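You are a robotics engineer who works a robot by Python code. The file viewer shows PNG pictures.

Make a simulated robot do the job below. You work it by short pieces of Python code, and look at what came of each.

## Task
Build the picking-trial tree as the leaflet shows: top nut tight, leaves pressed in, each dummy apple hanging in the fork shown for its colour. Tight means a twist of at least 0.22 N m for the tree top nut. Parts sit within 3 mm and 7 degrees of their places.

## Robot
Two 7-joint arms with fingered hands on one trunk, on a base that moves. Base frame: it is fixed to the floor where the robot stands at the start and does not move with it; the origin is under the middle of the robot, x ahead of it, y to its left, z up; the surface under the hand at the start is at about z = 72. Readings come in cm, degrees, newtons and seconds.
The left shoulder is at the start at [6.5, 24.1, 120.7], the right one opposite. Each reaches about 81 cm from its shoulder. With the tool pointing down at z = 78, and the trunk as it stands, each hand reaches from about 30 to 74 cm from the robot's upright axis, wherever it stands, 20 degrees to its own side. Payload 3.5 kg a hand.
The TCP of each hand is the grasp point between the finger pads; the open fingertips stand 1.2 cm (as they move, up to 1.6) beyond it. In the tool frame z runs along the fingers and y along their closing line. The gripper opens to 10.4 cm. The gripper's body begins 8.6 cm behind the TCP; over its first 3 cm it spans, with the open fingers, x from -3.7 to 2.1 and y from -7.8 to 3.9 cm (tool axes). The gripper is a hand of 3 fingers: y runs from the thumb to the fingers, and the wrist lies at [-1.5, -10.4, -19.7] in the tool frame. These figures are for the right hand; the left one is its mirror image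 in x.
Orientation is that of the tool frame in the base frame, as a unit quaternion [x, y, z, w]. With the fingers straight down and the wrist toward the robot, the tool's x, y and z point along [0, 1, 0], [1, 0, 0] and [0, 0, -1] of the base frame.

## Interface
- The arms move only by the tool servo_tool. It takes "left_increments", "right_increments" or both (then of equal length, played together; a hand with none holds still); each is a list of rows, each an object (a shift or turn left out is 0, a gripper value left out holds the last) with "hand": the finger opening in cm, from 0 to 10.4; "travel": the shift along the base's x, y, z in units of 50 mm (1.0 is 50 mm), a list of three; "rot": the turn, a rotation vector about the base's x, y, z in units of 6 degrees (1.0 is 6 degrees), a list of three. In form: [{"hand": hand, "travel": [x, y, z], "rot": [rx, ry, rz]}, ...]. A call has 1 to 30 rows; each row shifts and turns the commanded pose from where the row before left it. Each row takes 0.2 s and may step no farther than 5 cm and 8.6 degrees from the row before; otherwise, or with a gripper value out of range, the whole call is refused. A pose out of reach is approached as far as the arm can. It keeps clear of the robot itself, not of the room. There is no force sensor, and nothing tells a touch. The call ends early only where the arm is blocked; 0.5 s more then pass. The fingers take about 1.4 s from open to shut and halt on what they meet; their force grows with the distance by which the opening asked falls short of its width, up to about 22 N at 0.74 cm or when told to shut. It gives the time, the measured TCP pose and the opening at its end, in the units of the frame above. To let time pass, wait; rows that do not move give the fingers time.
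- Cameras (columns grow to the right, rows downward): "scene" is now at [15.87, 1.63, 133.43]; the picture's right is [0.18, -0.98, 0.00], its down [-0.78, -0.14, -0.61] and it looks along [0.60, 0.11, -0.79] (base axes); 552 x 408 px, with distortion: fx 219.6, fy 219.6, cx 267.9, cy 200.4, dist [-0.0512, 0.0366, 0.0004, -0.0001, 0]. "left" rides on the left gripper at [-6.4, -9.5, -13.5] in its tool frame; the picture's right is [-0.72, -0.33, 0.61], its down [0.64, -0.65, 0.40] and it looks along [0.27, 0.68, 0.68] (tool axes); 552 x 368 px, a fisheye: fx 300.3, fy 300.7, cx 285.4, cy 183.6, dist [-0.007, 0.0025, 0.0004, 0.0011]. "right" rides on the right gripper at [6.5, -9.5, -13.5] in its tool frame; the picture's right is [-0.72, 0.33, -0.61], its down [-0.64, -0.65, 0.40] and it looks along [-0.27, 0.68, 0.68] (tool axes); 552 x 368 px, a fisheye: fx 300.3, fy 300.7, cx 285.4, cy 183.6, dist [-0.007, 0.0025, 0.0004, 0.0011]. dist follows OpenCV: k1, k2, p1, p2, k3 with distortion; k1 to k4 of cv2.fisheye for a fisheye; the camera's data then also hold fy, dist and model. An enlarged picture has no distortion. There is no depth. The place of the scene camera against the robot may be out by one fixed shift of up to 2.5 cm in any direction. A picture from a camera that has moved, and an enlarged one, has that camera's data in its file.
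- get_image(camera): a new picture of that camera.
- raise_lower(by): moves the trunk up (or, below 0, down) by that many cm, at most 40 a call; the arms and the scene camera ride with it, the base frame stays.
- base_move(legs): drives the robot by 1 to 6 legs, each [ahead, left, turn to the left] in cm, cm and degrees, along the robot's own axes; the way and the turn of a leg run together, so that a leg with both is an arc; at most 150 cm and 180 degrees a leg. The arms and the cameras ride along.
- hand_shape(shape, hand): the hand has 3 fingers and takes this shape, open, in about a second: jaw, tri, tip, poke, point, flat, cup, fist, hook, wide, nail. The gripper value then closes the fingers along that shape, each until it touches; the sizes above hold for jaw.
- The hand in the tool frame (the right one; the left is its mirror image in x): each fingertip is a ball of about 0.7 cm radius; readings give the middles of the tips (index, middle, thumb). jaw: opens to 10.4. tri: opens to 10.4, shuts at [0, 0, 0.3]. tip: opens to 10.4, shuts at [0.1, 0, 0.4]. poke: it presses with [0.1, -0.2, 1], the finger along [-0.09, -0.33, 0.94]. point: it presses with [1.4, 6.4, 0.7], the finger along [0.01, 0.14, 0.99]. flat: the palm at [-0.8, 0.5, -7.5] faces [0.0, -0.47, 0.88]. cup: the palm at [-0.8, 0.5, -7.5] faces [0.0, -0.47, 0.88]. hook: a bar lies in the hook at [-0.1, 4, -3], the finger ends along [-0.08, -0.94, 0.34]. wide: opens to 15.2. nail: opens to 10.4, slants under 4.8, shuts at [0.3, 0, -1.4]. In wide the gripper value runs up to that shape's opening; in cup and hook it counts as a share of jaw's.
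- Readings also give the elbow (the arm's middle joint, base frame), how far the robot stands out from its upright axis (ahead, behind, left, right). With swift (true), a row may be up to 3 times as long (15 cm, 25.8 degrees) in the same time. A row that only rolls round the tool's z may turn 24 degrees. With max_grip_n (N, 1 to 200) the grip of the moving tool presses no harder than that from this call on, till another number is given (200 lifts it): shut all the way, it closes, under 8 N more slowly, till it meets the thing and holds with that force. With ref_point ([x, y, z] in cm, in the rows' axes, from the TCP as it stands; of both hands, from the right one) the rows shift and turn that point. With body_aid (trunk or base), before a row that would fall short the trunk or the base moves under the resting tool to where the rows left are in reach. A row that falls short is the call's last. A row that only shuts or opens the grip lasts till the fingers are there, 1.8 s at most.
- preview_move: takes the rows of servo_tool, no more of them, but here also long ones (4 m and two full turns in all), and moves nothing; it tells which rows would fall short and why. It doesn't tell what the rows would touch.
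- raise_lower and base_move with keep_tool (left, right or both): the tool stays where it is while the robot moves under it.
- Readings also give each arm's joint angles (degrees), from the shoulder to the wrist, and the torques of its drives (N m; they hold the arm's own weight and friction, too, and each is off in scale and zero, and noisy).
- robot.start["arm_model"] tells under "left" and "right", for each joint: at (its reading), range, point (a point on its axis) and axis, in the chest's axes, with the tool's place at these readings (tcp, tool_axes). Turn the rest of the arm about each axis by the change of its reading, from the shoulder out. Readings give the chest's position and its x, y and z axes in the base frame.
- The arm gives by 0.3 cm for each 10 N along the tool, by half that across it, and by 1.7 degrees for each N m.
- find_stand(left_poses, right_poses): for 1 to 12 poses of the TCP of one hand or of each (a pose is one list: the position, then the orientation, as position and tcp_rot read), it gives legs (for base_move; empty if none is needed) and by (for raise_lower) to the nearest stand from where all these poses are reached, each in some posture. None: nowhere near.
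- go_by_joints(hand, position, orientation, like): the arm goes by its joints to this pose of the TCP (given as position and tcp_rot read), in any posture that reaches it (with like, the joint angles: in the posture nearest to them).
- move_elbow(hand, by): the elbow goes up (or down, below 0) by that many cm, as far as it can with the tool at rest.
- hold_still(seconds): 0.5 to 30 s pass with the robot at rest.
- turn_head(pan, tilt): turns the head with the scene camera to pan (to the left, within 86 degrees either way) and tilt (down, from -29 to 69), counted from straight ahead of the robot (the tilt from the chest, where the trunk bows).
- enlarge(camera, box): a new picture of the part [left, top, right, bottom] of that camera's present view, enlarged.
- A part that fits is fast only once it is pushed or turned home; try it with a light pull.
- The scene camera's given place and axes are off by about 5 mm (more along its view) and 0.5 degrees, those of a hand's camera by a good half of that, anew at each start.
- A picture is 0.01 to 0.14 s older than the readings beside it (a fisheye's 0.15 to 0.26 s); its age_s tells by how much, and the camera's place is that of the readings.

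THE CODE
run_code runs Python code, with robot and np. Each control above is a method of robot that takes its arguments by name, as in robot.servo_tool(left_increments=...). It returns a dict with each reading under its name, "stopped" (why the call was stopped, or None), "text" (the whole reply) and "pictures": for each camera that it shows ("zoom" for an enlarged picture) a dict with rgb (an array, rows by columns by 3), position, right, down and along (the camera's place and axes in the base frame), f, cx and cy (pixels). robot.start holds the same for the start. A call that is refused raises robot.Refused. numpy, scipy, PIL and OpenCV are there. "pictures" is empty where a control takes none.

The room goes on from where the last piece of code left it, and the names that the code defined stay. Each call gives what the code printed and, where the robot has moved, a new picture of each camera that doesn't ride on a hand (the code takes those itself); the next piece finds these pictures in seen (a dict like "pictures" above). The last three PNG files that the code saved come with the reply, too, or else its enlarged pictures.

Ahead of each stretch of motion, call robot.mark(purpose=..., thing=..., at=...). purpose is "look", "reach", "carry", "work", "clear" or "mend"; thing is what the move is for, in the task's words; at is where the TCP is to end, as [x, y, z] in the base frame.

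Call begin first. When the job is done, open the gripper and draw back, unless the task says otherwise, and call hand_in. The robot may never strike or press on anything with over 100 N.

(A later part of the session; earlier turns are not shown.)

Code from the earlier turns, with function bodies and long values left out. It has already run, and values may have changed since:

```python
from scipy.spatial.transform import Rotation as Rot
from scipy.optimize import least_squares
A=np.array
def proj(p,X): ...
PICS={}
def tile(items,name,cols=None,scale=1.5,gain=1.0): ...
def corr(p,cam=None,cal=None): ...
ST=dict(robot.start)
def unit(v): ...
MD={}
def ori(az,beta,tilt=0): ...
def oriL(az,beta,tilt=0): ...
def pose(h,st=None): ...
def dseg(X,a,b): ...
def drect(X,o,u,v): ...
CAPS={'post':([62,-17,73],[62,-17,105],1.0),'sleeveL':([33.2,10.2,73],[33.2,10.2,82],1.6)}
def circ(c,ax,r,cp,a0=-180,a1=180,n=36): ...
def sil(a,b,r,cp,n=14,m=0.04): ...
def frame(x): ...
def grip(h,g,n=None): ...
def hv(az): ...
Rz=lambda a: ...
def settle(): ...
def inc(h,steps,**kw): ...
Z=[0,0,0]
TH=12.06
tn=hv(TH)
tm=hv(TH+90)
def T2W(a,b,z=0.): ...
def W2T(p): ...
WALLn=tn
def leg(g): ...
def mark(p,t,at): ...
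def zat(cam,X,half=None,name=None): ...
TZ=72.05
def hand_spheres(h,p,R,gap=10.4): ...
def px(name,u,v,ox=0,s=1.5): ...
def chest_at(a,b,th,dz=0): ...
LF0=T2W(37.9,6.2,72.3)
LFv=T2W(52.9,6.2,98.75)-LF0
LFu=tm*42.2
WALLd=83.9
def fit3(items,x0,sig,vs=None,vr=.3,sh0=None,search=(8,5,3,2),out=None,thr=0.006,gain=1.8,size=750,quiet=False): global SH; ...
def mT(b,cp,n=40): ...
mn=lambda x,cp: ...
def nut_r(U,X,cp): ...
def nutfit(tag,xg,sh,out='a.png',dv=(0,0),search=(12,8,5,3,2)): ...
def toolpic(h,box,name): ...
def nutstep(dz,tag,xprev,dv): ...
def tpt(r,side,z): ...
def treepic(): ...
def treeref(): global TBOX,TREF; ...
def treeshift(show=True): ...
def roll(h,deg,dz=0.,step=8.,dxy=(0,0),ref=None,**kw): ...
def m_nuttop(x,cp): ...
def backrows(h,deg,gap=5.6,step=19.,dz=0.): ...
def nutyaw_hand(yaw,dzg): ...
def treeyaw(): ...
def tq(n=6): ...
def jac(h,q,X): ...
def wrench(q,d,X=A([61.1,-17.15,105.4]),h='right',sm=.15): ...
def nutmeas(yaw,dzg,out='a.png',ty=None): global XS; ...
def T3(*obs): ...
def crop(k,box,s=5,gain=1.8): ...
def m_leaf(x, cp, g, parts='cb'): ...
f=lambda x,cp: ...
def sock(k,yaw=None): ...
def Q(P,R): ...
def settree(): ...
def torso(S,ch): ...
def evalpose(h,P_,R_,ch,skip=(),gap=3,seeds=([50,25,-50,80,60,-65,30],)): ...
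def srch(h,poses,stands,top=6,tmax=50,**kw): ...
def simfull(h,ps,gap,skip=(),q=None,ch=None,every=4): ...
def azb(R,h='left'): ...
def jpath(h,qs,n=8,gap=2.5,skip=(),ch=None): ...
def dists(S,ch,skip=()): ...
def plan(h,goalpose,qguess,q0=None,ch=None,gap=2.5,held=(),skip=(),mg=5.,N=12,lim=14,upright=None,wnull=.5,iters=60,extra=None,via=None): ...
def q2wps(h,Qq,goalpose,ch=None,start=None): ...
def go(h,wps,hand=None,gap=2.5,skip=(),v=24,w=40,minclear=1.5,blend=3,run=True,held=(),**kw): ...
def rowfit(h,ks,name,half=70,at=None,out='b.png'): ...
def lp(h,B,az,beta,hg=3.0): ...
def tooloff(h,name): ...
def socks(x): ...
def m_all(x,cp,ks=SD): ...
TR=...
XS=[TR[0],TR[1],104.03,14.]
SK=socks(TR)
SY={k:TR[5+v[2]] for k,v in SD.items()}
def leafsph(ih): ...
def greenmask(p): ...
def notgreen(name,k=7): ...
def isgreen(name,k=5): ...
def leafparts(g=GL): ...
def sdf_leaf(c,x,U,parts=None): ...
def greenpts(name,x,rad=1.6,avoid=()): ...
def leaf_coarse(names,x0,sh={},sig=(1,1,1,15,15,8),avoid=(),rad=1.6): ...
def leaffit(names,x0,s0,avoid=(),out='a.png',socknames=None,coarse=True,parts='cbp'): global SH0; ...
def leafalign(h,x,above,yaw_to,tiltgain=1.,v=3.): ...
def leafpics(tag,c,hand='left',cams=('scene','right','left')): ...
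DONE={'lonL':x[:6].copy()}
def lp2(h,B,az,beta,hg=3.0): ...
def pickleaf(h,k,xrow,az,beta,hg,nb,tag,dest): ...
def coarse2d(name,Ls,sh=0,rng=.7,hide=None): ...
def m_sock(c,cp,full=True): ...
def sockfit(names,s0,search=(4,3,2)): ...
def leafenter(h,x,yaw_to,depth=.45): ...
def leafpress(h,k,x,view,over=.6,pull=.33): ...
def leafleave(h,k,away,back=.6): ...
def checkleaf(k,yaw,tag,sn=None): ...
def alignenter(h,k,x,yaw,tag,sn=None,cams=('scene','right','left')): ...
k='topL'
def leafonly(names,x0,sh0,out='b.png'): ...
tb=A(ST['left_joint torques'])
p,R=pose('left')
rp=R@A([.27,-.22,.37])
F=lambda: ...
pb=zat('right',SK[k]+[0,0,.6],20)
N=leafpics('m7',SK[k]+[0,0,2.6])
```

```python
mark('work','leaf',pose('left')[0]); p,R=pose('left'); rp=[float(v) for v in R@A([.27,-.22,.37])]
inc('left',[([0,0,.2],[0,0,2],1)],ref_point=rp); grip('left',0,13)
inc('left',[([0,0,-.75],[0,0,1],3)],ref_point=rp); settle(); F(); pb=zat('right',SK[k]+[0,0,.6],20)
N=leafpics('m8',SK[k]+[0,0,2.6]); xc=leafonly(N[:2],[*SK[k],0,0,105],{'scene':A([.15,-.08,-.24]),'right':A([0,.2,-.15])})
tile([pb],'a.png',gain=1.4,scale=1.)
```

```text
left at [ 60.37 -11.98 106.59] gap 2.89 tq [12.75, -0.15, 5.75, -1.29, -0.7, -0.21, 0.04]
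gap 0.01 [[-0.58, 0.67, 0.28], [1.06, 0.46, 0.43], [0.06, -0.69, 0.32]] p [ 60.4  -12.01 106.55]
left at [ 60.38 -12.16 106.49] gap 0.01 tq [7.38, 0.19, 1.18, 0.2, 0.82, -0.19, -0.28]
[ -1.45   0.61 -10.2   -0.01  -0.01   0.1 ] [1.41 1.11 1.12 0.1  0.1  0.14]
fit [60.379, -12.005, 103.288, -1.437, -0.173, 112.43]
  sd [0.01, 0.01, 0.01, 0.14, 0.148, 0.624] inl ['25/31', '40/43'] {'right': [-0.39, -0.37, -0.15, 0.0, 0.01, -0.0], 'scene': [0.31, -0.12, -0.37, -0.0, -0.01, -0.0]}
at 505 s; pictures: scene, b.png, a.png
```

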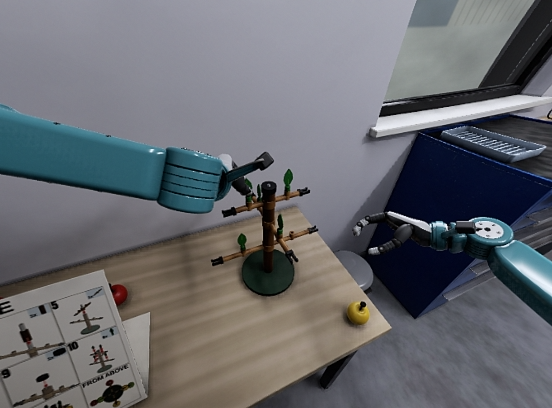

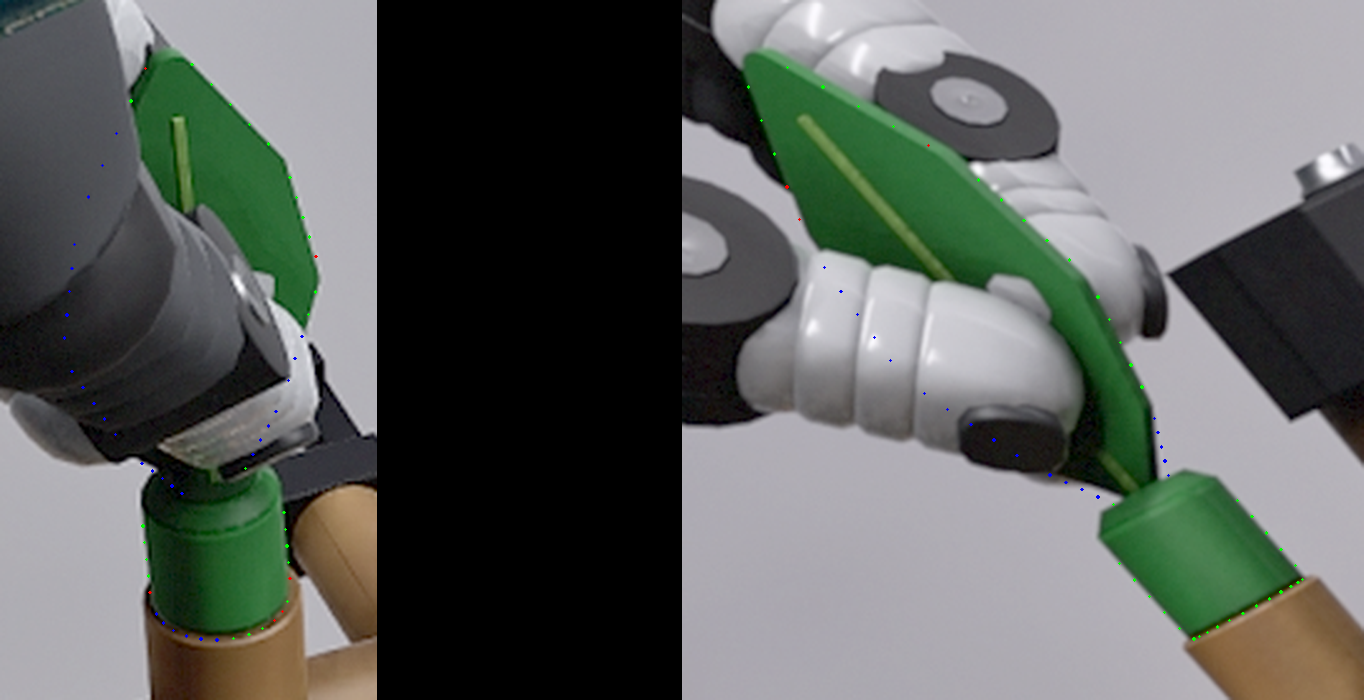

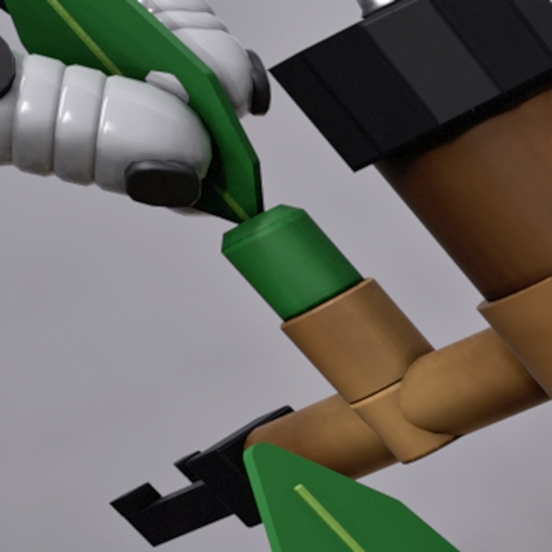

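```python
inc('left',[([0,.05,.2],[0,0,-6],2)],ref_point=rp); settle(); F()
N=leafpics('m9',SK[k]+[0,0,2.6]); xc=leafonly(N[:2],[*SK[k],0,0,106],{'scene':A([.3,-.12,-.35]),'right':A([0,.2,-.15])})
if abs(xc[5]-105)<3.5:
    mark('clear','leaf',pose('left')[0]+[0,0,5]); grip('left',3.0,15); settle()
    N=leafpics('m10',SK[k]+[0,0,2.6]); xc=leafonly(N[:2],[*SK[k],0,0,105],{'scene':A([.3,-.12,-.35]),'right':A([0,.2,-.15])})
```

```text
left at [ 60.45 -11.88 106.53] gap 0.01 tq [9.56, 0.6, 2.43, -0.31, 0.2, -0.24, -0.25]
[-0.09  0.85 -6.5  -0.    0.    0.  ] [1.42 1.21 1.15 0.09 0.1  0.14]
fit [60.379, -12.006, 103.288, -1.68, 0.009, 109.721]
  sd [0.01, 0.01, 0.01, 0.123, 0.175, 0.626] inl ['30/37', '38/44'] {'right': [-0.19, 0.04, -0.16, -0.0, -0.0, -0.0], 'scene': [0.15, -0.12, -0.26, 0.0, 0.0, -0.0]}
at 506 s; pictures: scene, b.png
```

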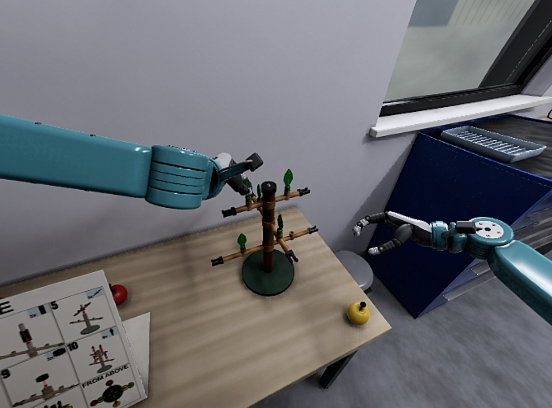

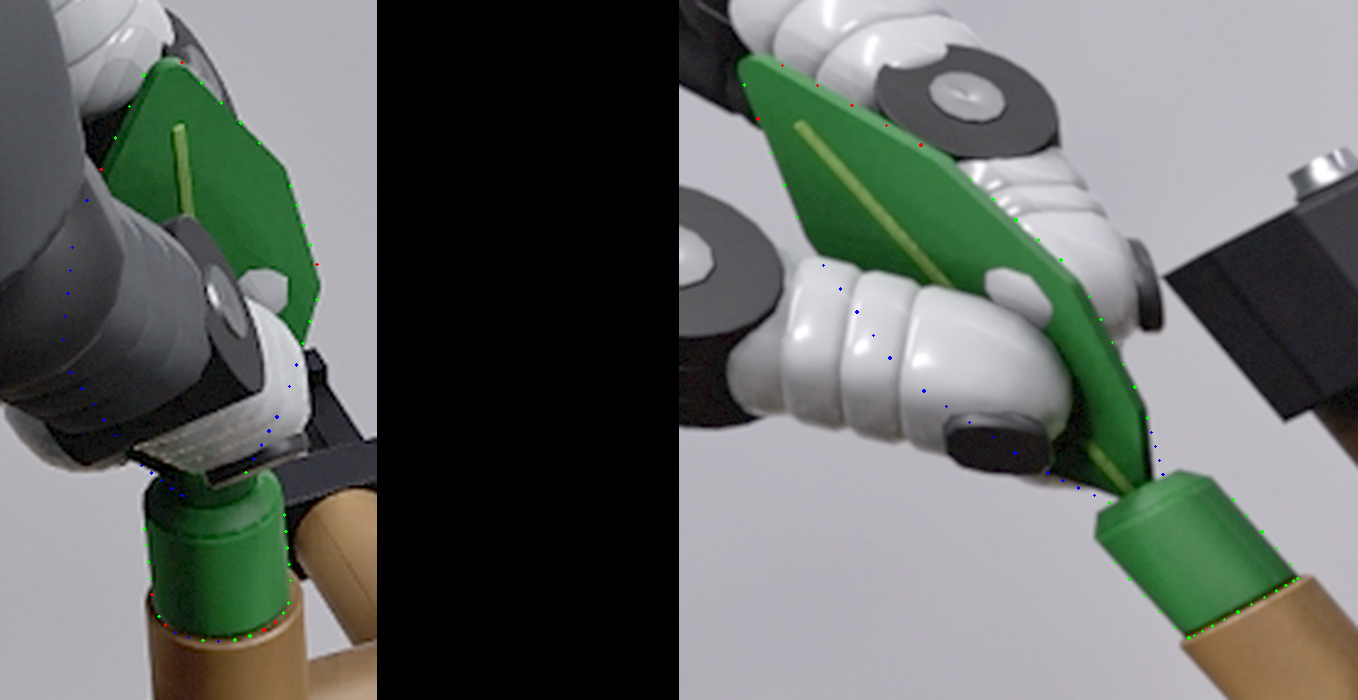

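```python
inc('left',[([0,0,.15],[0,0,-5],2)],ref_point=rp)
mark('clear','leaf',pose('left')[0]+[0,0,5]); grip('left',3.0,15); settle()
N=leafpics('m10',SK[k]+[0,0,2.6]); xc=leafonly(N[:2],[*SK[k],0,0,105],{'scene':A([.3,-.12,-.35]),'right':A([0,.2,-.15])})
```

```text
left at [ 60.42 -11.91 106.54] gap 0.01 tq [10.68, 0.28, 3.19, -0.8, 0.08, -0.15, -0.22]
gap 2.93 [[-0.66, 2.24, 0.42], [1.16, 2.2, 0.45], [0.02, -2.26, 0.25]] p [ 60.42 -11.92 106.16]
fit [60.379, -12.006, 103.288, -0.051, -0.231, 104.654]
  sd [0.01, 0.01, 0.01, 0.317, 0.175, 0.356] inl ['22/26', '55/58'] {'right': [-0.1, 0.03, -0.1, 0.0, 0.0, 0.0], 'scene': [0.16, -0.13, -0.27, -0.0, -0.0, -0.0]}
at 509 s; pictures: scene, b.png
```

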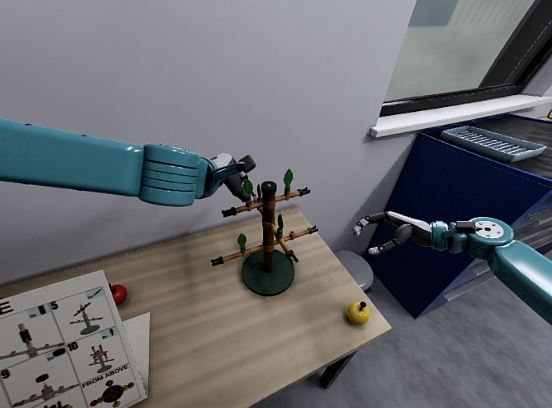

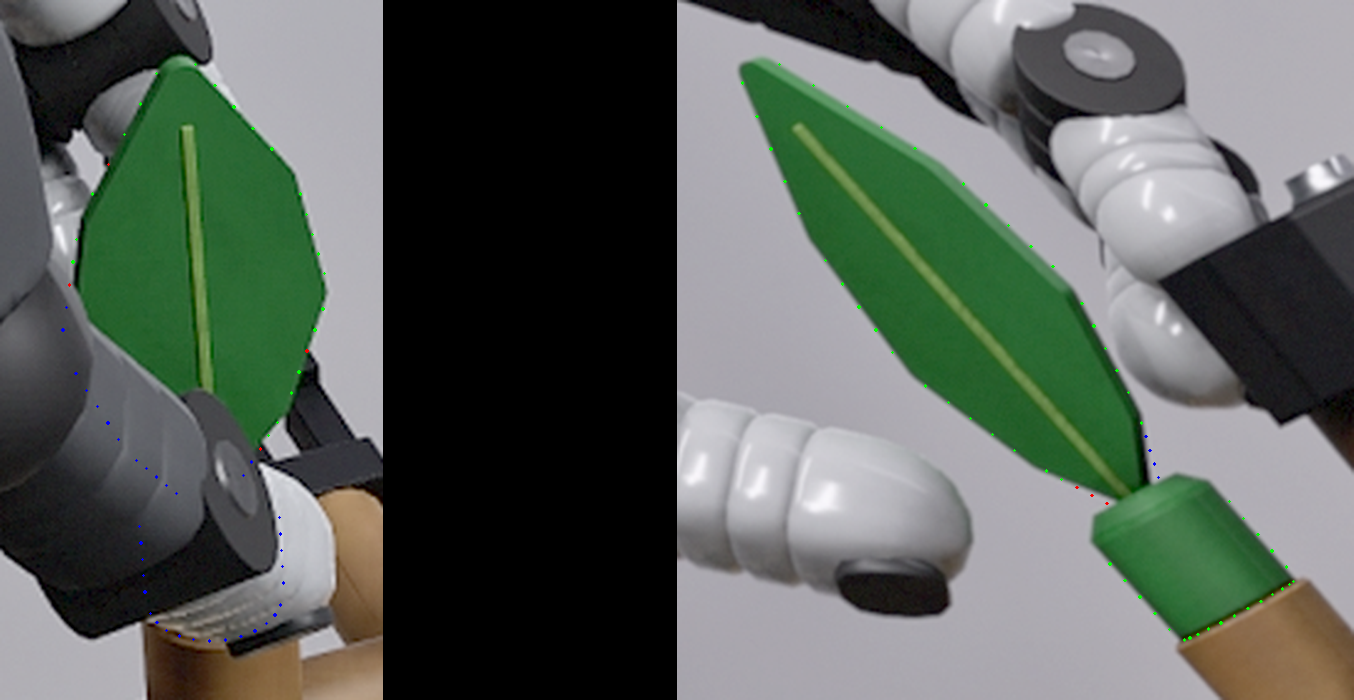

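```python
DONE[k]=xc[:6].copy(); AV=list(DONE.values())
print({n:[np.round(v,1) for v in CAPS[n]] for n in CAPS}); print(TR,XS)
aY2=T2W(34.3,-46.4,76)
a=zat('scene',aY2,17,'sY2'); f=lambda kk,r:A([*XS[:2],0])+hv(kk)*r
b=zat('scene',f(SY['midN']+180,11.9)+[0,0,94.6],12,'sFmN'); c_=zat('right',f(SY['lonR']-90,14.5)+[0,0,85.4],30,'rFlR'); d_=zat('right',f(SY['midN']+180,11.9)+[0,0,94.6],26,'rFmN')
e_=zat('right',f(SY['topR']-90,9.5)+[0,0,101.4],26,'rFtR'); g_=zat('scene',f(SY['lonR']+90,14.5)+[0,0,85.4],12,'sFlL')
tile([a,b,g_,c_,d_,e_],'a.png',cols=3,scale=1.,gain=1.7)
```

```text
{'post': [array([ 61.7, -16.8,  73. ]), array([ 61.7, -16.8, 105. ]), np.float64(1.8)], 'aR1': [array([59.7, 27.6, 74.6]), array([59.7, 27.6, 77.2]), np.float64(2.8)], 'aY': [array([58.7, 37.8, 74.6]), array([58.7, 37.8, 77.2]), np.float64(2.8)], 'aG1': [array([56.8, 46.5, 74.6]), array([56.8, 46.5, 77.2]), np.float64(2.8)], 'aG2': [array([52.6, 55.3, 74.6]), array([52.6, 55.3, 77.2]), np.float64(2.8)], 'aR2': [array([62.1, 57.5, 74.6]), array([62.1, 57.5, 77.2]), np.float64(2.8)], 'brL': [array([57.6, -2.4, 85.6]), array([ 65.7, -31.3,  85.6]), np.float64(1.2)], 'brM': [array([ 73.7, -13.8,  94.8]), array([ 49.6, -19.8,  94.8]), np.float64(1.2)], 'aY2': [array([ 43.3, -38.2,  74.6]), array([ 43.3, -38.2,  77.2]), np.float64(2.8)], 'brT': [array([ 59.2,  -7.1, 101.6]), array([ 64.1, -26.5, 101.6]), np.float64(1.2)], 'lf0': [array([27. , 29.5, 74.4]), array([27. , 29.5, 78.4]), np.float64(1.1)], 'rack': [array([27.1, 29.1, 72.3]), array([22.7, 49.5, 72.3]), np.float64(1.2)], 'LlonL': [array([60. , -9.5, 88.4]), array([60. , -9.5, 92.4]), np.float64(1.1)], 'LmidF': [array([ 67.7, -15.3,  97.6]), array([ 67.7, -15.3, 101.6]), np.float64(1.1)], 'LmidN': [array([ 55.6, -18.3,  97.6]), array([ 55.6, -18.3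, 101.6]), np.float64(1.1)], 'LtopR': [array([ 62.9, -21.7, 104.3]), array([ 62.9, -21.7, 108.3]), np.float64(1.1)], 'LtopL': [array([ 60.4, -12. , 104.3]), array([ 60.4, -12. , 108.3]), np.float64(1.1)]}
[ 61.66 -16.84  87.41  96.59 103.29  13.03  13.97  14.88] [np.float64(61.66287870655409), np.float64(-16.83831112368794), 104.03, 14.0]
at 509 s; pictures: a.png
```

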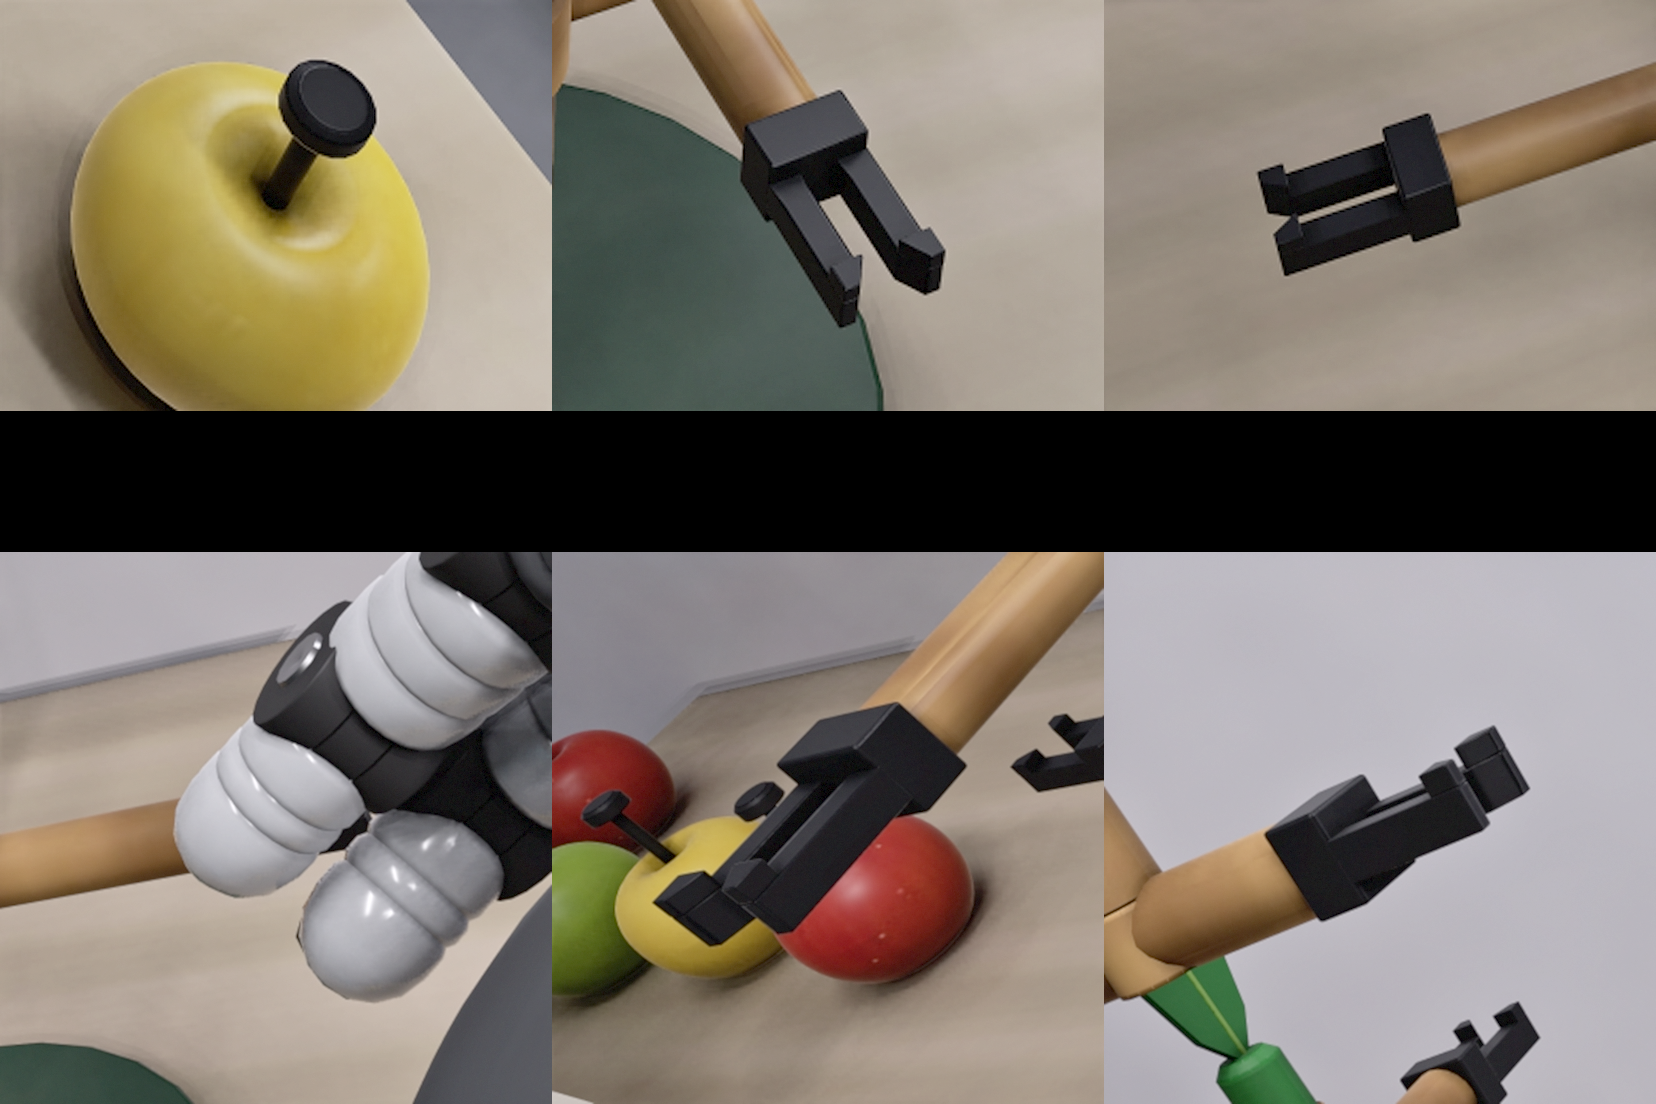

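```python
b=zat('scene',f(SY['midN']+180,11.7)+[0,0,94.7],8,'sFmN'); d_=zat('right',f(SY['midN']+180,11.7)+[0,0,94.7],18,'rFmN')
tile([b,d_],'a.png',cols=2,scale=1.5,gain=2.2)
```

```text
at 509 s; pictures: a.png
```

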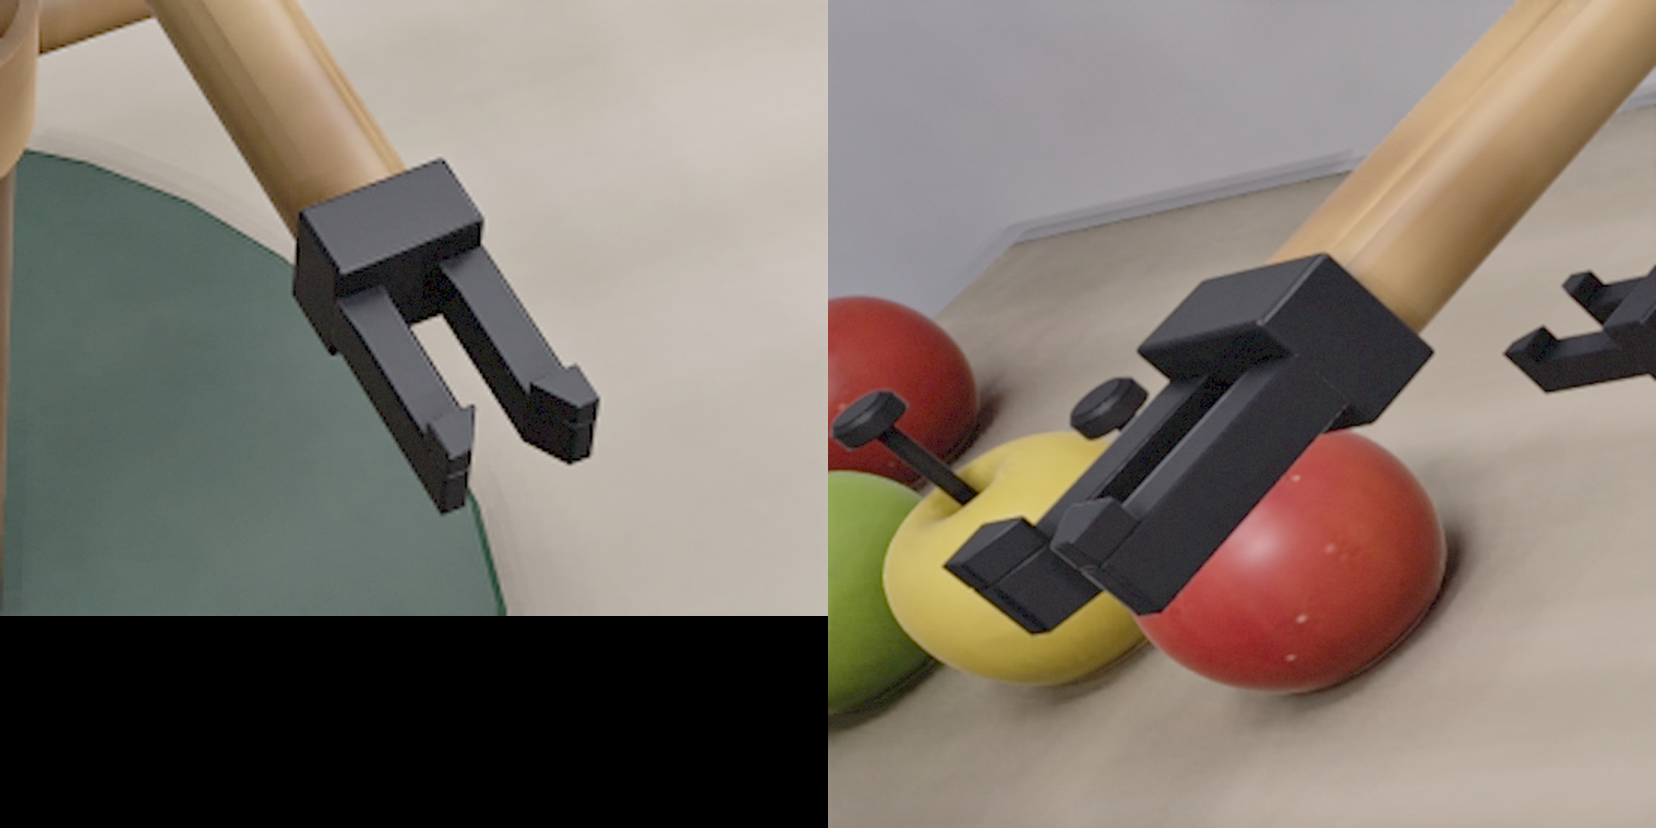

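```python
def fpts(g):
    Lb,W,Hb,L,s,zt,zb,Ll,zl,stp=g
    S=[((-Lb,-W,Hb),(302,211)),((-Lb,W,Hb),(443,158)),((0,W,Hb),(483,217)),((0,-W,Hb),(342,275)),((0,-W,-Hb),(332,354)),((-Lb,-W,-Hb),(293,290)),
       ((0,-W,zt),(340,300)),((0,-s,zt),(385,285)),((0,s,zt),(440,263)),((0,W,zt),(481,247)),
       ((L-Ll,-W,zl),(426,425)),((L-Ll,-s,zl),(473,405)),((L,-W,zl),(449,458)),((L,-stp,zl),(470,451)),((L,-W,zb),(444,514)),((L,-stp,zb),(464,506)),
       ((L-Ll,s,zl),(529,384)),((L-Ll,W,zl),(577,365)),((L,W,zl),(598,400)),((L,stp,zl),(578,408)),((L,W,zb),(588,456)),((L,stp,zb),(570,463)),((L-Ll,s,zb),(526,440))]
    R_=[((-Lb,W,Hb),(1325,253)),((-Lb,-W,Hb),(1203,283)),((0,-W,Hb),(1138,351)),((0,W,Hb),(1260,323)),((-Lb,W,-Hb),(1433,352)),((0,W,-Hb),(1371,424)),
       ((L,W,zb),(1160,612)),((L-Ll,W,zl),(1112,497)),((L-Ll,s,zl),(1070,506)),((L-Ll,W,zt),(1140,522)),((L,-W,zl),(944,566)),((L-Ll,-s,zl),(1024,518)),((L-Ll,-W,zl),(983,525)),((L,-stp,zb),(1047,632)),((L,-W,zb),(1032,632))]
    return S,R_
def res(y):
    g=y[:10]; r0,z0,dv=y[10:13]; Rf=Rz(SY['midN']+180); O=A([*TR[:2],z0])+Rf@[r0,dv,0]; out=[]
    for (n,ox),L_,sh in zip((('sFmN',0),('rFmN',828)),fpts(g),(y[13:16],y[16:19])):
        c=corr(PICS[n]); c['position']=c['position']+sh
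        U=proj(c,O+A([p for p,_ in L_])@Rf.T); E=(A([u for _,u in L_])-[ox,0]+.5)/1.5-.5; out.append((U-E).ravel()/1.5)
    return np.r_[np.concatenate(out),(y[13:16]-[-.1,-.08,-.03])/.1,(y[16:19]-[-.05,.1,-.17])/.1,dv/.03]
s=least_squares(res,[.8,.85,.7,2.5,.35,.3,-.35,.5,.6,.6,10.6,94.6,0,0,0,0,0,0,0],loss='soft_l1'); print(s.x.round(3),np.abs(s.fun).max(),s.fun.std()); GF=s.x[:10].copy()
print([n for n in PICS if 'Y2' in n or 'app' in n.lower()])
a=zat('scene',aY2+[0,0,.2],21,'sY2'); b=zat('right',T2W(65.3,24.7,76.3),18,'rY'); tile([a,b],'a.png',gain=1.6)
```

```text
[ 0.8   0.78  0.62  2.15  0.3   0.23 -0.33  0.41  0.52  0.57 11.69 94.75  0.01 -0.14 -0.02 -0.06 -0.03  0.13 -0.14] 1.4787703547577469 0.5963214752765724
['r3_app', 'l5_app', 'r5_app', 'sY2']
at 509 s; pictures: a.png
```

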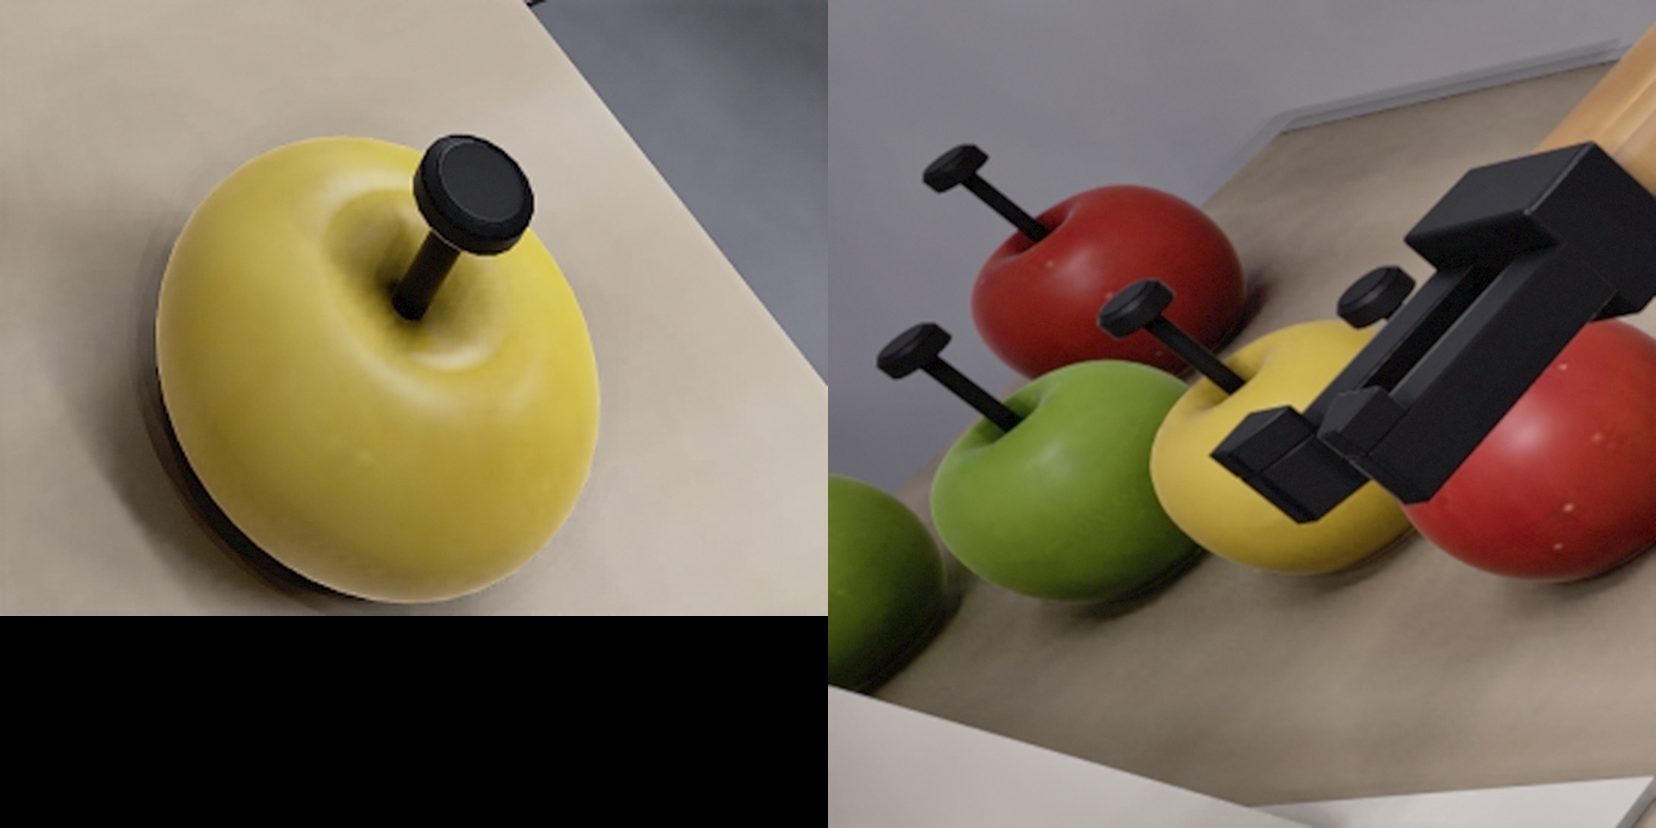

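```python
# apple frame: origin = middle of the head's underside, z up.  G: r0,a,zc(below),btop,bbot, stem r, head r, head h
GA=A([.9,1.95,-5.0,2.35,2.45,.21,.72,.45])
def body_sil(c,R,cp,G,n=48):
    r0,a,zc,bt,bb=G[:5]; q=R.T@(cp-c); d=unit(q-[0,0,zc]); e1=unit(np.cross(d,[0.01,0.02,1])); e2=np.cross(d,e1); t=np.linspace(0,2*np.pi,n)[:,None]; m=np.cos(t)*e1+np.sin(t)*e2; lam=np.zeros((n,1))
    for _ in range(4):
        N_=m+lam*d; nr=np.hypot(N_[:,0],N_[:,1])[:,None]+1e-9; nz=N_[:,2:]; b=np.where(nz>0,bt,bb); k_=np.hypot(a*nr,b*nz)
        S=np.c_[N_[:,:2]/nr*(r0+a*a*nr/k_),zc+b*b*nz/k_]; lam=-(m*(q-S)).sum(1,keepdims=True)/((q-S)@d)[:,None]
    return c+S@R.T
def m_apple(x,cp,G=None,parts='bsh'):
    G=GA if G is None else G; c,R=frame(x); z=R[:,2]; L=[]; up=(cp-c)@z>0
    if 'b' in parts: L.append(body_sil(c,R,cp,G))
    el=np.arcsin(unit(cp-c)@z); hid=min(abs(np.tan(el))*G[6]+.1,2.)
    if 's' in parts: L+=sil(c-z*(hid if up else .05),c-z*2.5,G[5],cp,9)
    if 'h' in parts:
        lo,hi=c+z*.09,c+z*(G[7]-.09)
        L+=[circ(lo if up else hi,z,G[6],cp,-75,75,11),circ(hi if up else lo,z,G[6],cp,105,255,11)]+sil(lo,hi,G[6],cp,2,.2)
    return L
def headpt(name,u,v,z,ox=0): o,d=px(name,u,v,ox); return o+d*(z-o[2])/d[2]
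XA={'aY2':headpt('sY2',474,194,79.7),'aY':headpt('rY',1135,308,79.7,828),'aG1':headpt('rY',914,350,79.7,828),'aR2':headpt('rY',955,168,79.7,828)}
print({n:W2T(v).round(1) for n,v in XA.items()})
def mod(x,cp): return m_apple([*x[:3],0,0,0],cp,x[3:11])
x=fit3([('sY2',mod,None)],[*XA['aY2'][:2],79.5,*GA],[.5,.5,.01,.2,.2,.3,.2,.2,.03,.05,.05],vs={'scene':.001},vr=.001,out='a.png',search=(14,10,6,4,3,2)); G1=x[3:11]
x=fit3([('rY',mod,None)],[*XA['aG1'][:2],79.5,*GA],[.5,.5,.01,.2,.2,.3,.2,.2,.03,.05,.05],vs={'right':.001},vr=.001,out='b.png',search=(10,6,4,3,2))
```

```text
{'aY2': array([ 34.3, -46.2,  79.7]), 'aY': array([65.4, 25. , 79.7]), 'aG1': array([65.4, 33.9, 79.7]), 'aR2': array([72.9, 43.6, 79.7])}
fit [43.132, -37.931, 79.5, 0.977, 1.803, -4.719, 2.643, 2.537, 0.207, 0.698, 0.542]
  sd [0.008, 0.01, 0.01, 0.119, 0.12, 0.038, 0.095, 0.099, 0.003, 0.006, 0.026] inl ['85/89'] {'scene': [0.0, -0.0, -0.0, -0.0, 0.0, -0.0]}
fit [56.758, 46.446, 79.5, 1.105, 1.71, -4.588, 2.386, 2.967, 0.2, 0.681, 0.607]
  sd [0.008, 0.051, 0.01, 0.087, 0.088, 0.071, 0.069, 0.089, 0.005, 0.011, 0.019] inl ['66/83'] {'right': [0.0, 0.0, 0.0, -0.0, 0.0, 0.0]}
at 509 s; pictures: a.png, b.png
```

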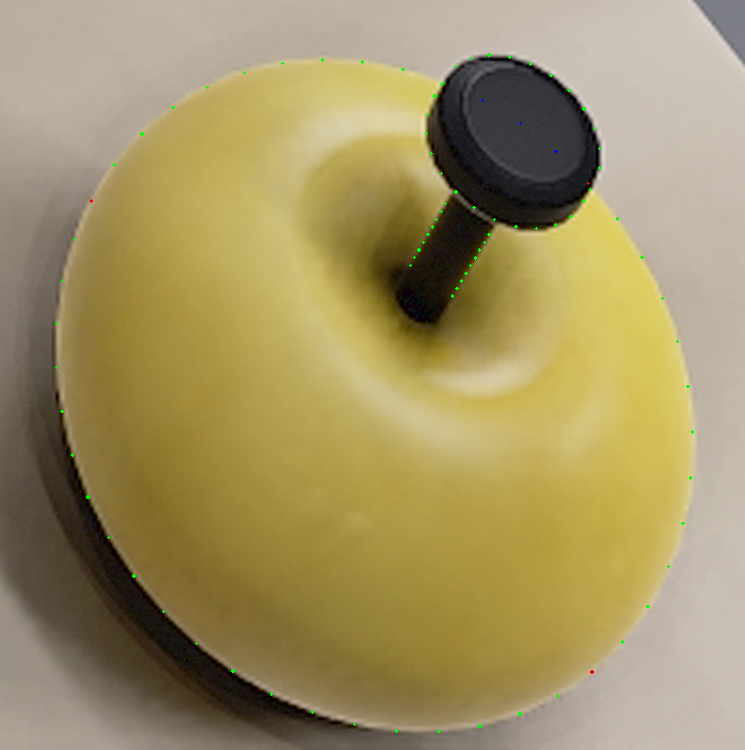

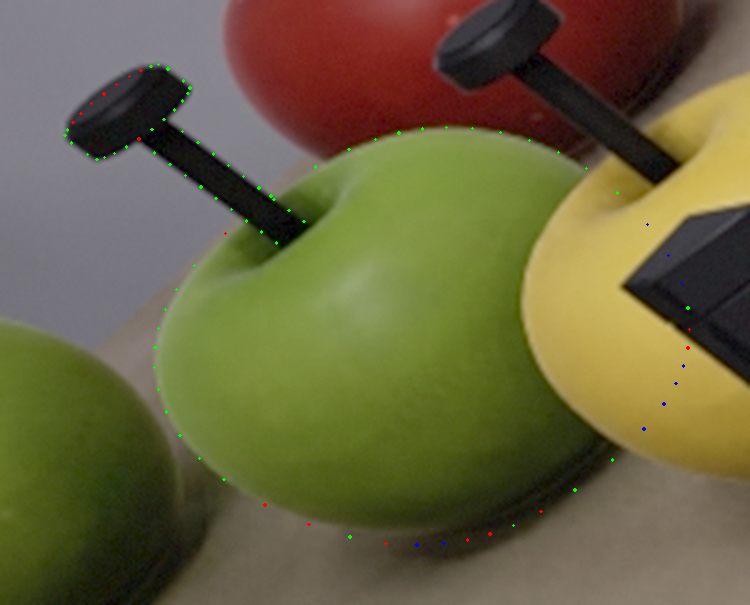

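```python
GA=A([1.05,1.75,-4.67,2.5,2.6,.205,.70,.53])
print({k_:np.round(v,3) if not isinstance(v,(str,dict)) else v for k_,v in MD['right'].items()})
import os; print(os.cpu_count())
```

```text
{'at': array([  80.83,   13.84,  -71.93,  111.13, -139.12,  106.47,  -98.97]), 'rng': array([[ -66.,  170.],
       [ -23.,  147.],
       [-147.,  147.],
       [   2.,  144.],
       [-164.,  164.],
       [-115.,  115.],
       [-172.,  172.]]), 'pt': array([[  2.  , -17.35,   0.  ],
       [  2.  , -24.05,   0.  ],
       [ 10.67, -26.22,  -1.4 ],
       [ 31.7 , -28.62,  -3.89],
       [ 33.75, -19.86,  -1.28],
       [ 32.05,  -1.93,   4.54],
       [ 35.88,  -1.93,   0.59]]), 'ax': array([[ 0.  , -1.  ,  0.  ],
       [-0.16,  0.  , -0.99],
       [ 0.96, -0.24, -0.15],
       [ 0.08, -0.3 ,  0.95],
       [-0.09,  0.95,  0.31],
       [-0.71,  0.16, -0.69],
       [ 0.7 , -0.  , -0.72]]), 'tcp': array([ 44.86,  -0.42, -13.73]), 'T': array([[ 0.  ,  0.99,  0.12],
       [ 1.  , -0.  ,  0.  ],
       [ 0.  ,  0.12, -0.99]])}
2
at 509 s; pictures: none, as the robot has not moved
```

```python
FK={'lonL':(TR[5]+90,2),'lonR':(TR[5]-90,2),'midF':(TR[6],3),'midN':(TR[6]+180,3),'topL':(TR[7]+90,4),'topR':(TR[7]-90,4)}
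RF={2:14.3,3:11.69,4:9.1}
def fork(k): y,i=FK[k]; return A([*TR[:2],TR[i]-1.84])+hv(y)*RF[i],y
def hang(k): O,y=fork(k); return O+hv(y)*.87+[0,0,GF[5]]
for nm,i in(('brL',2),('brM',3),('brT',4)):
    a_,b_=[k_ for k_ in FK if FK[k_][1]==i]; CAPS[nm]=(fork(a_)[0]+hv(FK[a_][0])*1.6,fork(b_)[0]+hv(FK[b_][0])*1.6,1.0)
def rotb(ax,t):
    K=A([[0,-ax[2],ax[1]],[ax[2],0,-ax[0]],[-ax[1],ax[0],0]]); return np.eye(3)+np.sin(t)[:,None,None]*K+(1-np.cos(t))[:,None,None]*(K@K)
def fkb(h,Q):
    m=MD[h]; N=len(Q); R=np.broadcast_to(np.eye(3),(N,3,3)); t=np.zeros((N,3)); pts=[];axs=[]
    for i in range(7):
        P=R@m['pt'][i]+t; pts.append(P); axs.append(R@m['ax'][i]); R=R@rotb(unit(m['ax'][i]),np.radians(Q[:,i]-m['at'][i])); t=P-R@m['pt'][i]
    return R@m['tcp']+t,R@m['T'],np.stack(pts,1),np.stack(axs,1)
def ikb(h,P,Rt,Q,it=22):
    m=MD[h]; Q=Q.copy(); fr=[0,1,3,4,5,6]; act=np.arange(len(Q)); E=np.full(len(Q),99.)
    for k in range(it):
        p,R,pts,axs=fkb(h,Q[act]); e=np.c_[P[act]-p,20*Rot.from_matrix(Rt[act]@R.transpose(0,2,1),).as_rotvec()]; E[act]=np.linalg.norm(e,axis=1); go_=E[act]>.15
        act=act[go_]
        if not len(act): break
        J=np.concatenate([np.cross(axs[go_],p[go_][:,None]-pts[go_]),20*axs[go_]],2)[:,fr]
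        dq=np.degrees(np.linalg.solve(J@J.transpose(0,2,1)+2*np.eye(6),(J@e[go_][...,None]))[...,0]); dq*=np.minimum(1,30/np.abs(dq).max(1))[:,None]
        Qa=Q[act]; Qa[:,fr]+=dq; Q[act]=np.clip(Qa,m['rng'][:,0]-3,m['rng'][:,1]+3)
    return Q,E
def envd(X,skip=()):
    D=[drect(X,LF0,LFu,LFv)]; T=np.stack([X@tn,X@tm,X[:,2]],1); d=np.abs(T-[56.2,-.8,TZ-20])-[26.8,52.8,20]; D+=[np.linalg.norm(np.maximum(d,0),axis=1)+np.minimum(d.max(1),0),WALLd-X@WALLn]
    D+=[dseg(X,a,b)-rr for k,(a,b,rr) in CAPS.items() if k not in skip]; return np.min(D,0)
def table_search(h,poses,stands,q3s=(-110,-80,-50,-20,10,40,70),skip=()):
    """score[stand,pose]=min(clearance of the arm, joint margin/3)"""
    s=1 if h=='right' else -1; m=MD[h]; PP=A([p for p,_ in poses]); RR=A([r for _,r in poses]); chs=[chest_at(*sd) for sd in stands]; Cc=A([c for c,_ in chs]); CC=A([C for _,C in chs])
    Pl=np.einsum('sji,spj->spi',CC,PP[None]-Cc[:,None]); Rl=np.einsum('sji,pjk->spik',CC,RR); Wl=Pl+Rl@A([-1.5*s,-10.4,-19.7]); d=np.linalg.norm(Wl-[2,-24*s,0],axis=2)
    si,pi=np.nonzero((d<58.5)&(d>20)); n=len(si); S=np.full(d.shape,-9.); QB=np.zeros((*d.shape,7))
    for q3 in q3s:
        Q0=np.tile(A([50-.45*q3,25,q3,90,70,-65,0.]),(n,1))*A([1,1,1,1,1,1,1]); Q,E=ikb(h,Pl[si,pi],Rl[si,pi],Q0)
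        mg=np.minimum(Q-m['rng'][:,0],m['rng'][:,1]-Q).min(1); ok=np.nonzero((E<.2)&(mg>3))[0]
        if not len(ok): continue
        _,_,pts,_=fkb(h,Q[ok]); t=np.linspace(0,1,6)[None,:,None]
        L=np.concatenate([pts[:,5:6]*(1-t)+pts[:,3:4]*t,(pts[:,3:4]*(1-t)+pts[:,1:2]*t)[:,1:3]],1); r=np.r_[4.4+1.2*t.ravel(),6,6]
        dd=np.abs(L-[1.5,0,-20])-[8.5,9,25]; to=(np.linalg.norm(np.maximum(dd,0),axis=2)-5-r).min(1)+2
        X=Cc[si[ok]][:,None]+np.einsum('nij,nkj->nki',CC[si[ok]],L); cl=(envd(X.reshape(-1,3),skip).reshape(len(ok),-1)-r).min(1)
        sc=np.minimum(np.minimum(cl,to),mg[ok]/3); b=sc>S[si[ok],pi[ok]]; S[si[ok][b],pi[ok][b]]=sc[b]; QB[si[ok][b],pi[ok][b]]=Q[ok][b]
    return S,QB
print(MD['left']['ax'].round(2),MD['left']['at'], ST['right_joint angles'],ST['left_joint angles'])
OR={'right':ori,'left':oriL}
APX={n:A([*CAPS[n][0][:2],74.7]) for n in('aR1','aY','aG1','aG2','aR2','aY2')}
def handok(h,X,az,be,skip,gap=8.,tilt=0):
    R=OR[h](az+TH,be,tilt); S=hand_spheres(h,X,R,gap); return (envd(S[:,:3],skip)-S[:,3]).min()
for h in('right','left'):
    for n,X in list(APX.items())+[(k_,hang(k_)+[0,0,-4.67+.4]) for k_ in FK]:
        print(h,n,W2T(X).round(0),{be:[az for az in range(-150,181,30) if handok(h,X,az,be,(n,)+(('aR1',) if n in('aY','aG1') else ()))>.7] for be in(30,45,60,80)})
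```

```text
[[ 0.   -1.    0.  ]
 [ 1.    0.   -0.01]
 [ 0.   -0.77  0.64]
 [ 0.49 -0.56 -0.67]
 [-0.52  0.43 -0.74]
 [-0.31 -0.9  -0.3 ]
 [-0.7   0.    0.72]] [ -0.37  49.91  29.94 143.81  56.67 -99.96  25.74] [27.9, 48.5, -17.6, 82.8, 114.7, -58.7, -0.1] [117.1, 30.6, -112.5, 116.6, 39.8, -59.3, 130.9]
right aR1 [64. 15. 75.] {30: [], 45: [90, 120, 150], 60: [-90, -60, -30, 120, 150, 180], 80: [-150, -120, -90, -60, -30, 0, 120, 150, 180]}
right aY [65. 25. 75.] {30: [], 45: [90, 120, 150], 60: [-90, 90, 120, 150], 80: [-120, -90, -60, 120, 150]}
right aG1 [65. 34. 75.] {30: [], 45: [], 60: [-90, -60, -30, 90], 80: [-120, -90, -60, -30, 120]}
right aG2 [63. 43. 75.] {30: [], 45: [-90, -60, -30], 60: [-90, -60, -30, 0], 80: [-150, -120, -90, -60, -30, 0, 150, 180]}
right aR2 [73. 43. 75.] {30: [], 45: [120], 60: [0, 90, 120, 150], 80: [0, 30, 60, 90, 120, 150, 180]}
right aY2 [ 34. -46.  75.] {30: [], 45: [-120, -90, -60, -30, 0, 30, 60, 90, 120, 150, 180], 60: [-150, -120, -90, -60, -30, 0, 30, 60, 90, 120, 150, 180], 80: [-150, -120, -90, -60, -30, 0, 30, 60, 90, 120, 150, 180]}
right lonL [ 57. -14.  82.] {30: [-150, -120, -90, -60, 0, 180], 45: [-150, -120, -90, -60], 60: [-150, -120, -90, -60, -30], 80: [-120, -90, -60, 90]}
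right lonR [ 57. -45.  82.] {30: [0, 30, 60, 90, 120, 150, 180], 45: [30, 60, 90, 120, 150], 60: [30, 60, 90, 120, 150], 80: [-90, 60, 90, 120]}
right midF [ 69. -29.  91.] {30: [120], 45: [120, 150], 60: [120, 150], 80: [180]}
right midN [ 44. -30.  91.] {30: [-60, -30, 0, 30, 60, 90], 45: [-60, -30, 0, 30, 60], 60: [-60, -30, 0, 30, 60], 80: [0, 30]}
right topL [ 56. -19.  97.] {30: [-150, -120, -90, -60, -30, 0, 180], 45: [-150, -120, -90, -60, -30], 60: [-150, -120, -90, -60, -30], 80: [-120, -90, -60]}
right topR [ 57. -39.  97.] {30: [0, 30, 60, 90, 120, 150, 180], 45: [30, 60, 90, 120, 150], 60: [30, 60, 90, 120, 150], 80: [60, 90, 120]}
left aR1 [64. 15. 75.] {30: [], 45: [30, 60, 90], 60: [-150, -120, 30, 60, 90, 180], 80: [-150, -120, 0, 30, 60, 90, 120, 150, 180]}
left aY [65. 25. 75.] {30: [], 45: [30, 60, 90], 60: [-90, 30, 60, 90], 80: [-120, 30, 60, 90, 120, 150]}
left aG1 [65. 34. 75.] {30: [], 45: [], 60: [-120, -90, 90], 80: [-150, -120, 60, 90, 120]}
left aG2 [63. 43. 75.] {30: [], 45: [-90], 60: [-90, 60, 90], 80: [-150, 0, 30, 60, 90, 120, 150, 180]}
left aR2 [73. 43. 75.] {30: [], 45: [-120, -90], 60: [-150, -120, -90, 0], 80: [-150, -120, -90, -60, -30, 0, 180]}
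left aY2 [ 34. -46.  75.] {30: [], 45: [-150, -120, -90, -60, -30, 0, 30, 60, 90, 120, 180], 60: [-120, -90, -60, -30, 0, 30, 60, 90, 120, 150, 180], 80: [-150, -120, -90, -60, -30, 0, 30, 60, 90, 120, 150, 180]}
left lonL [ 57. -14.  82.] {30: [-150, -120, -60, -30, 0, 180], 45: [-150, -90, -60, -30], 60: [-150, -120, -90, -60, -30], 80: [-120, -90, -60, 90]}
left lonR [ 57. -45.  82.] {30: [0, 30, 60, 90, 120, 150, 180], 45: [30, 60, 90, 120, 150], 60: [30, 60, 90, 120, 150], 80: [-90, 60, 90, 120]}
left midF [ 69. -29.  91.] {30: [-120], 45: [-150, -120], 60: [-150, -120], 80: [-150, 180]}
left midN [ 44. -30.  91.] {30: [-90, -60, -30, 0, 30, 60], 45: [-60, -30, 0, 30, 60], 60: [-60, -30, 0, 30, 60], 80: [-30, 0, 30]}
left topL [ 56. -19.  97.] {30: [-150, -120, -90, -60, -30, 0, 180], 45: [-150, -120, -90, -60, -30], 60: [-150, -120, -90, -60, -30], 80: [-120, -90, -60]}
left topR [ 57. -39.  97.] {30: [0, 30, 60, 90, 120, 150, 180], 45: [30, 60, 90, 120, 150], 60: [30, 60, 90, 120, 150], 80: [60, 90, 120]}
at 509 s; pictures: none, as the robot has not moved
```

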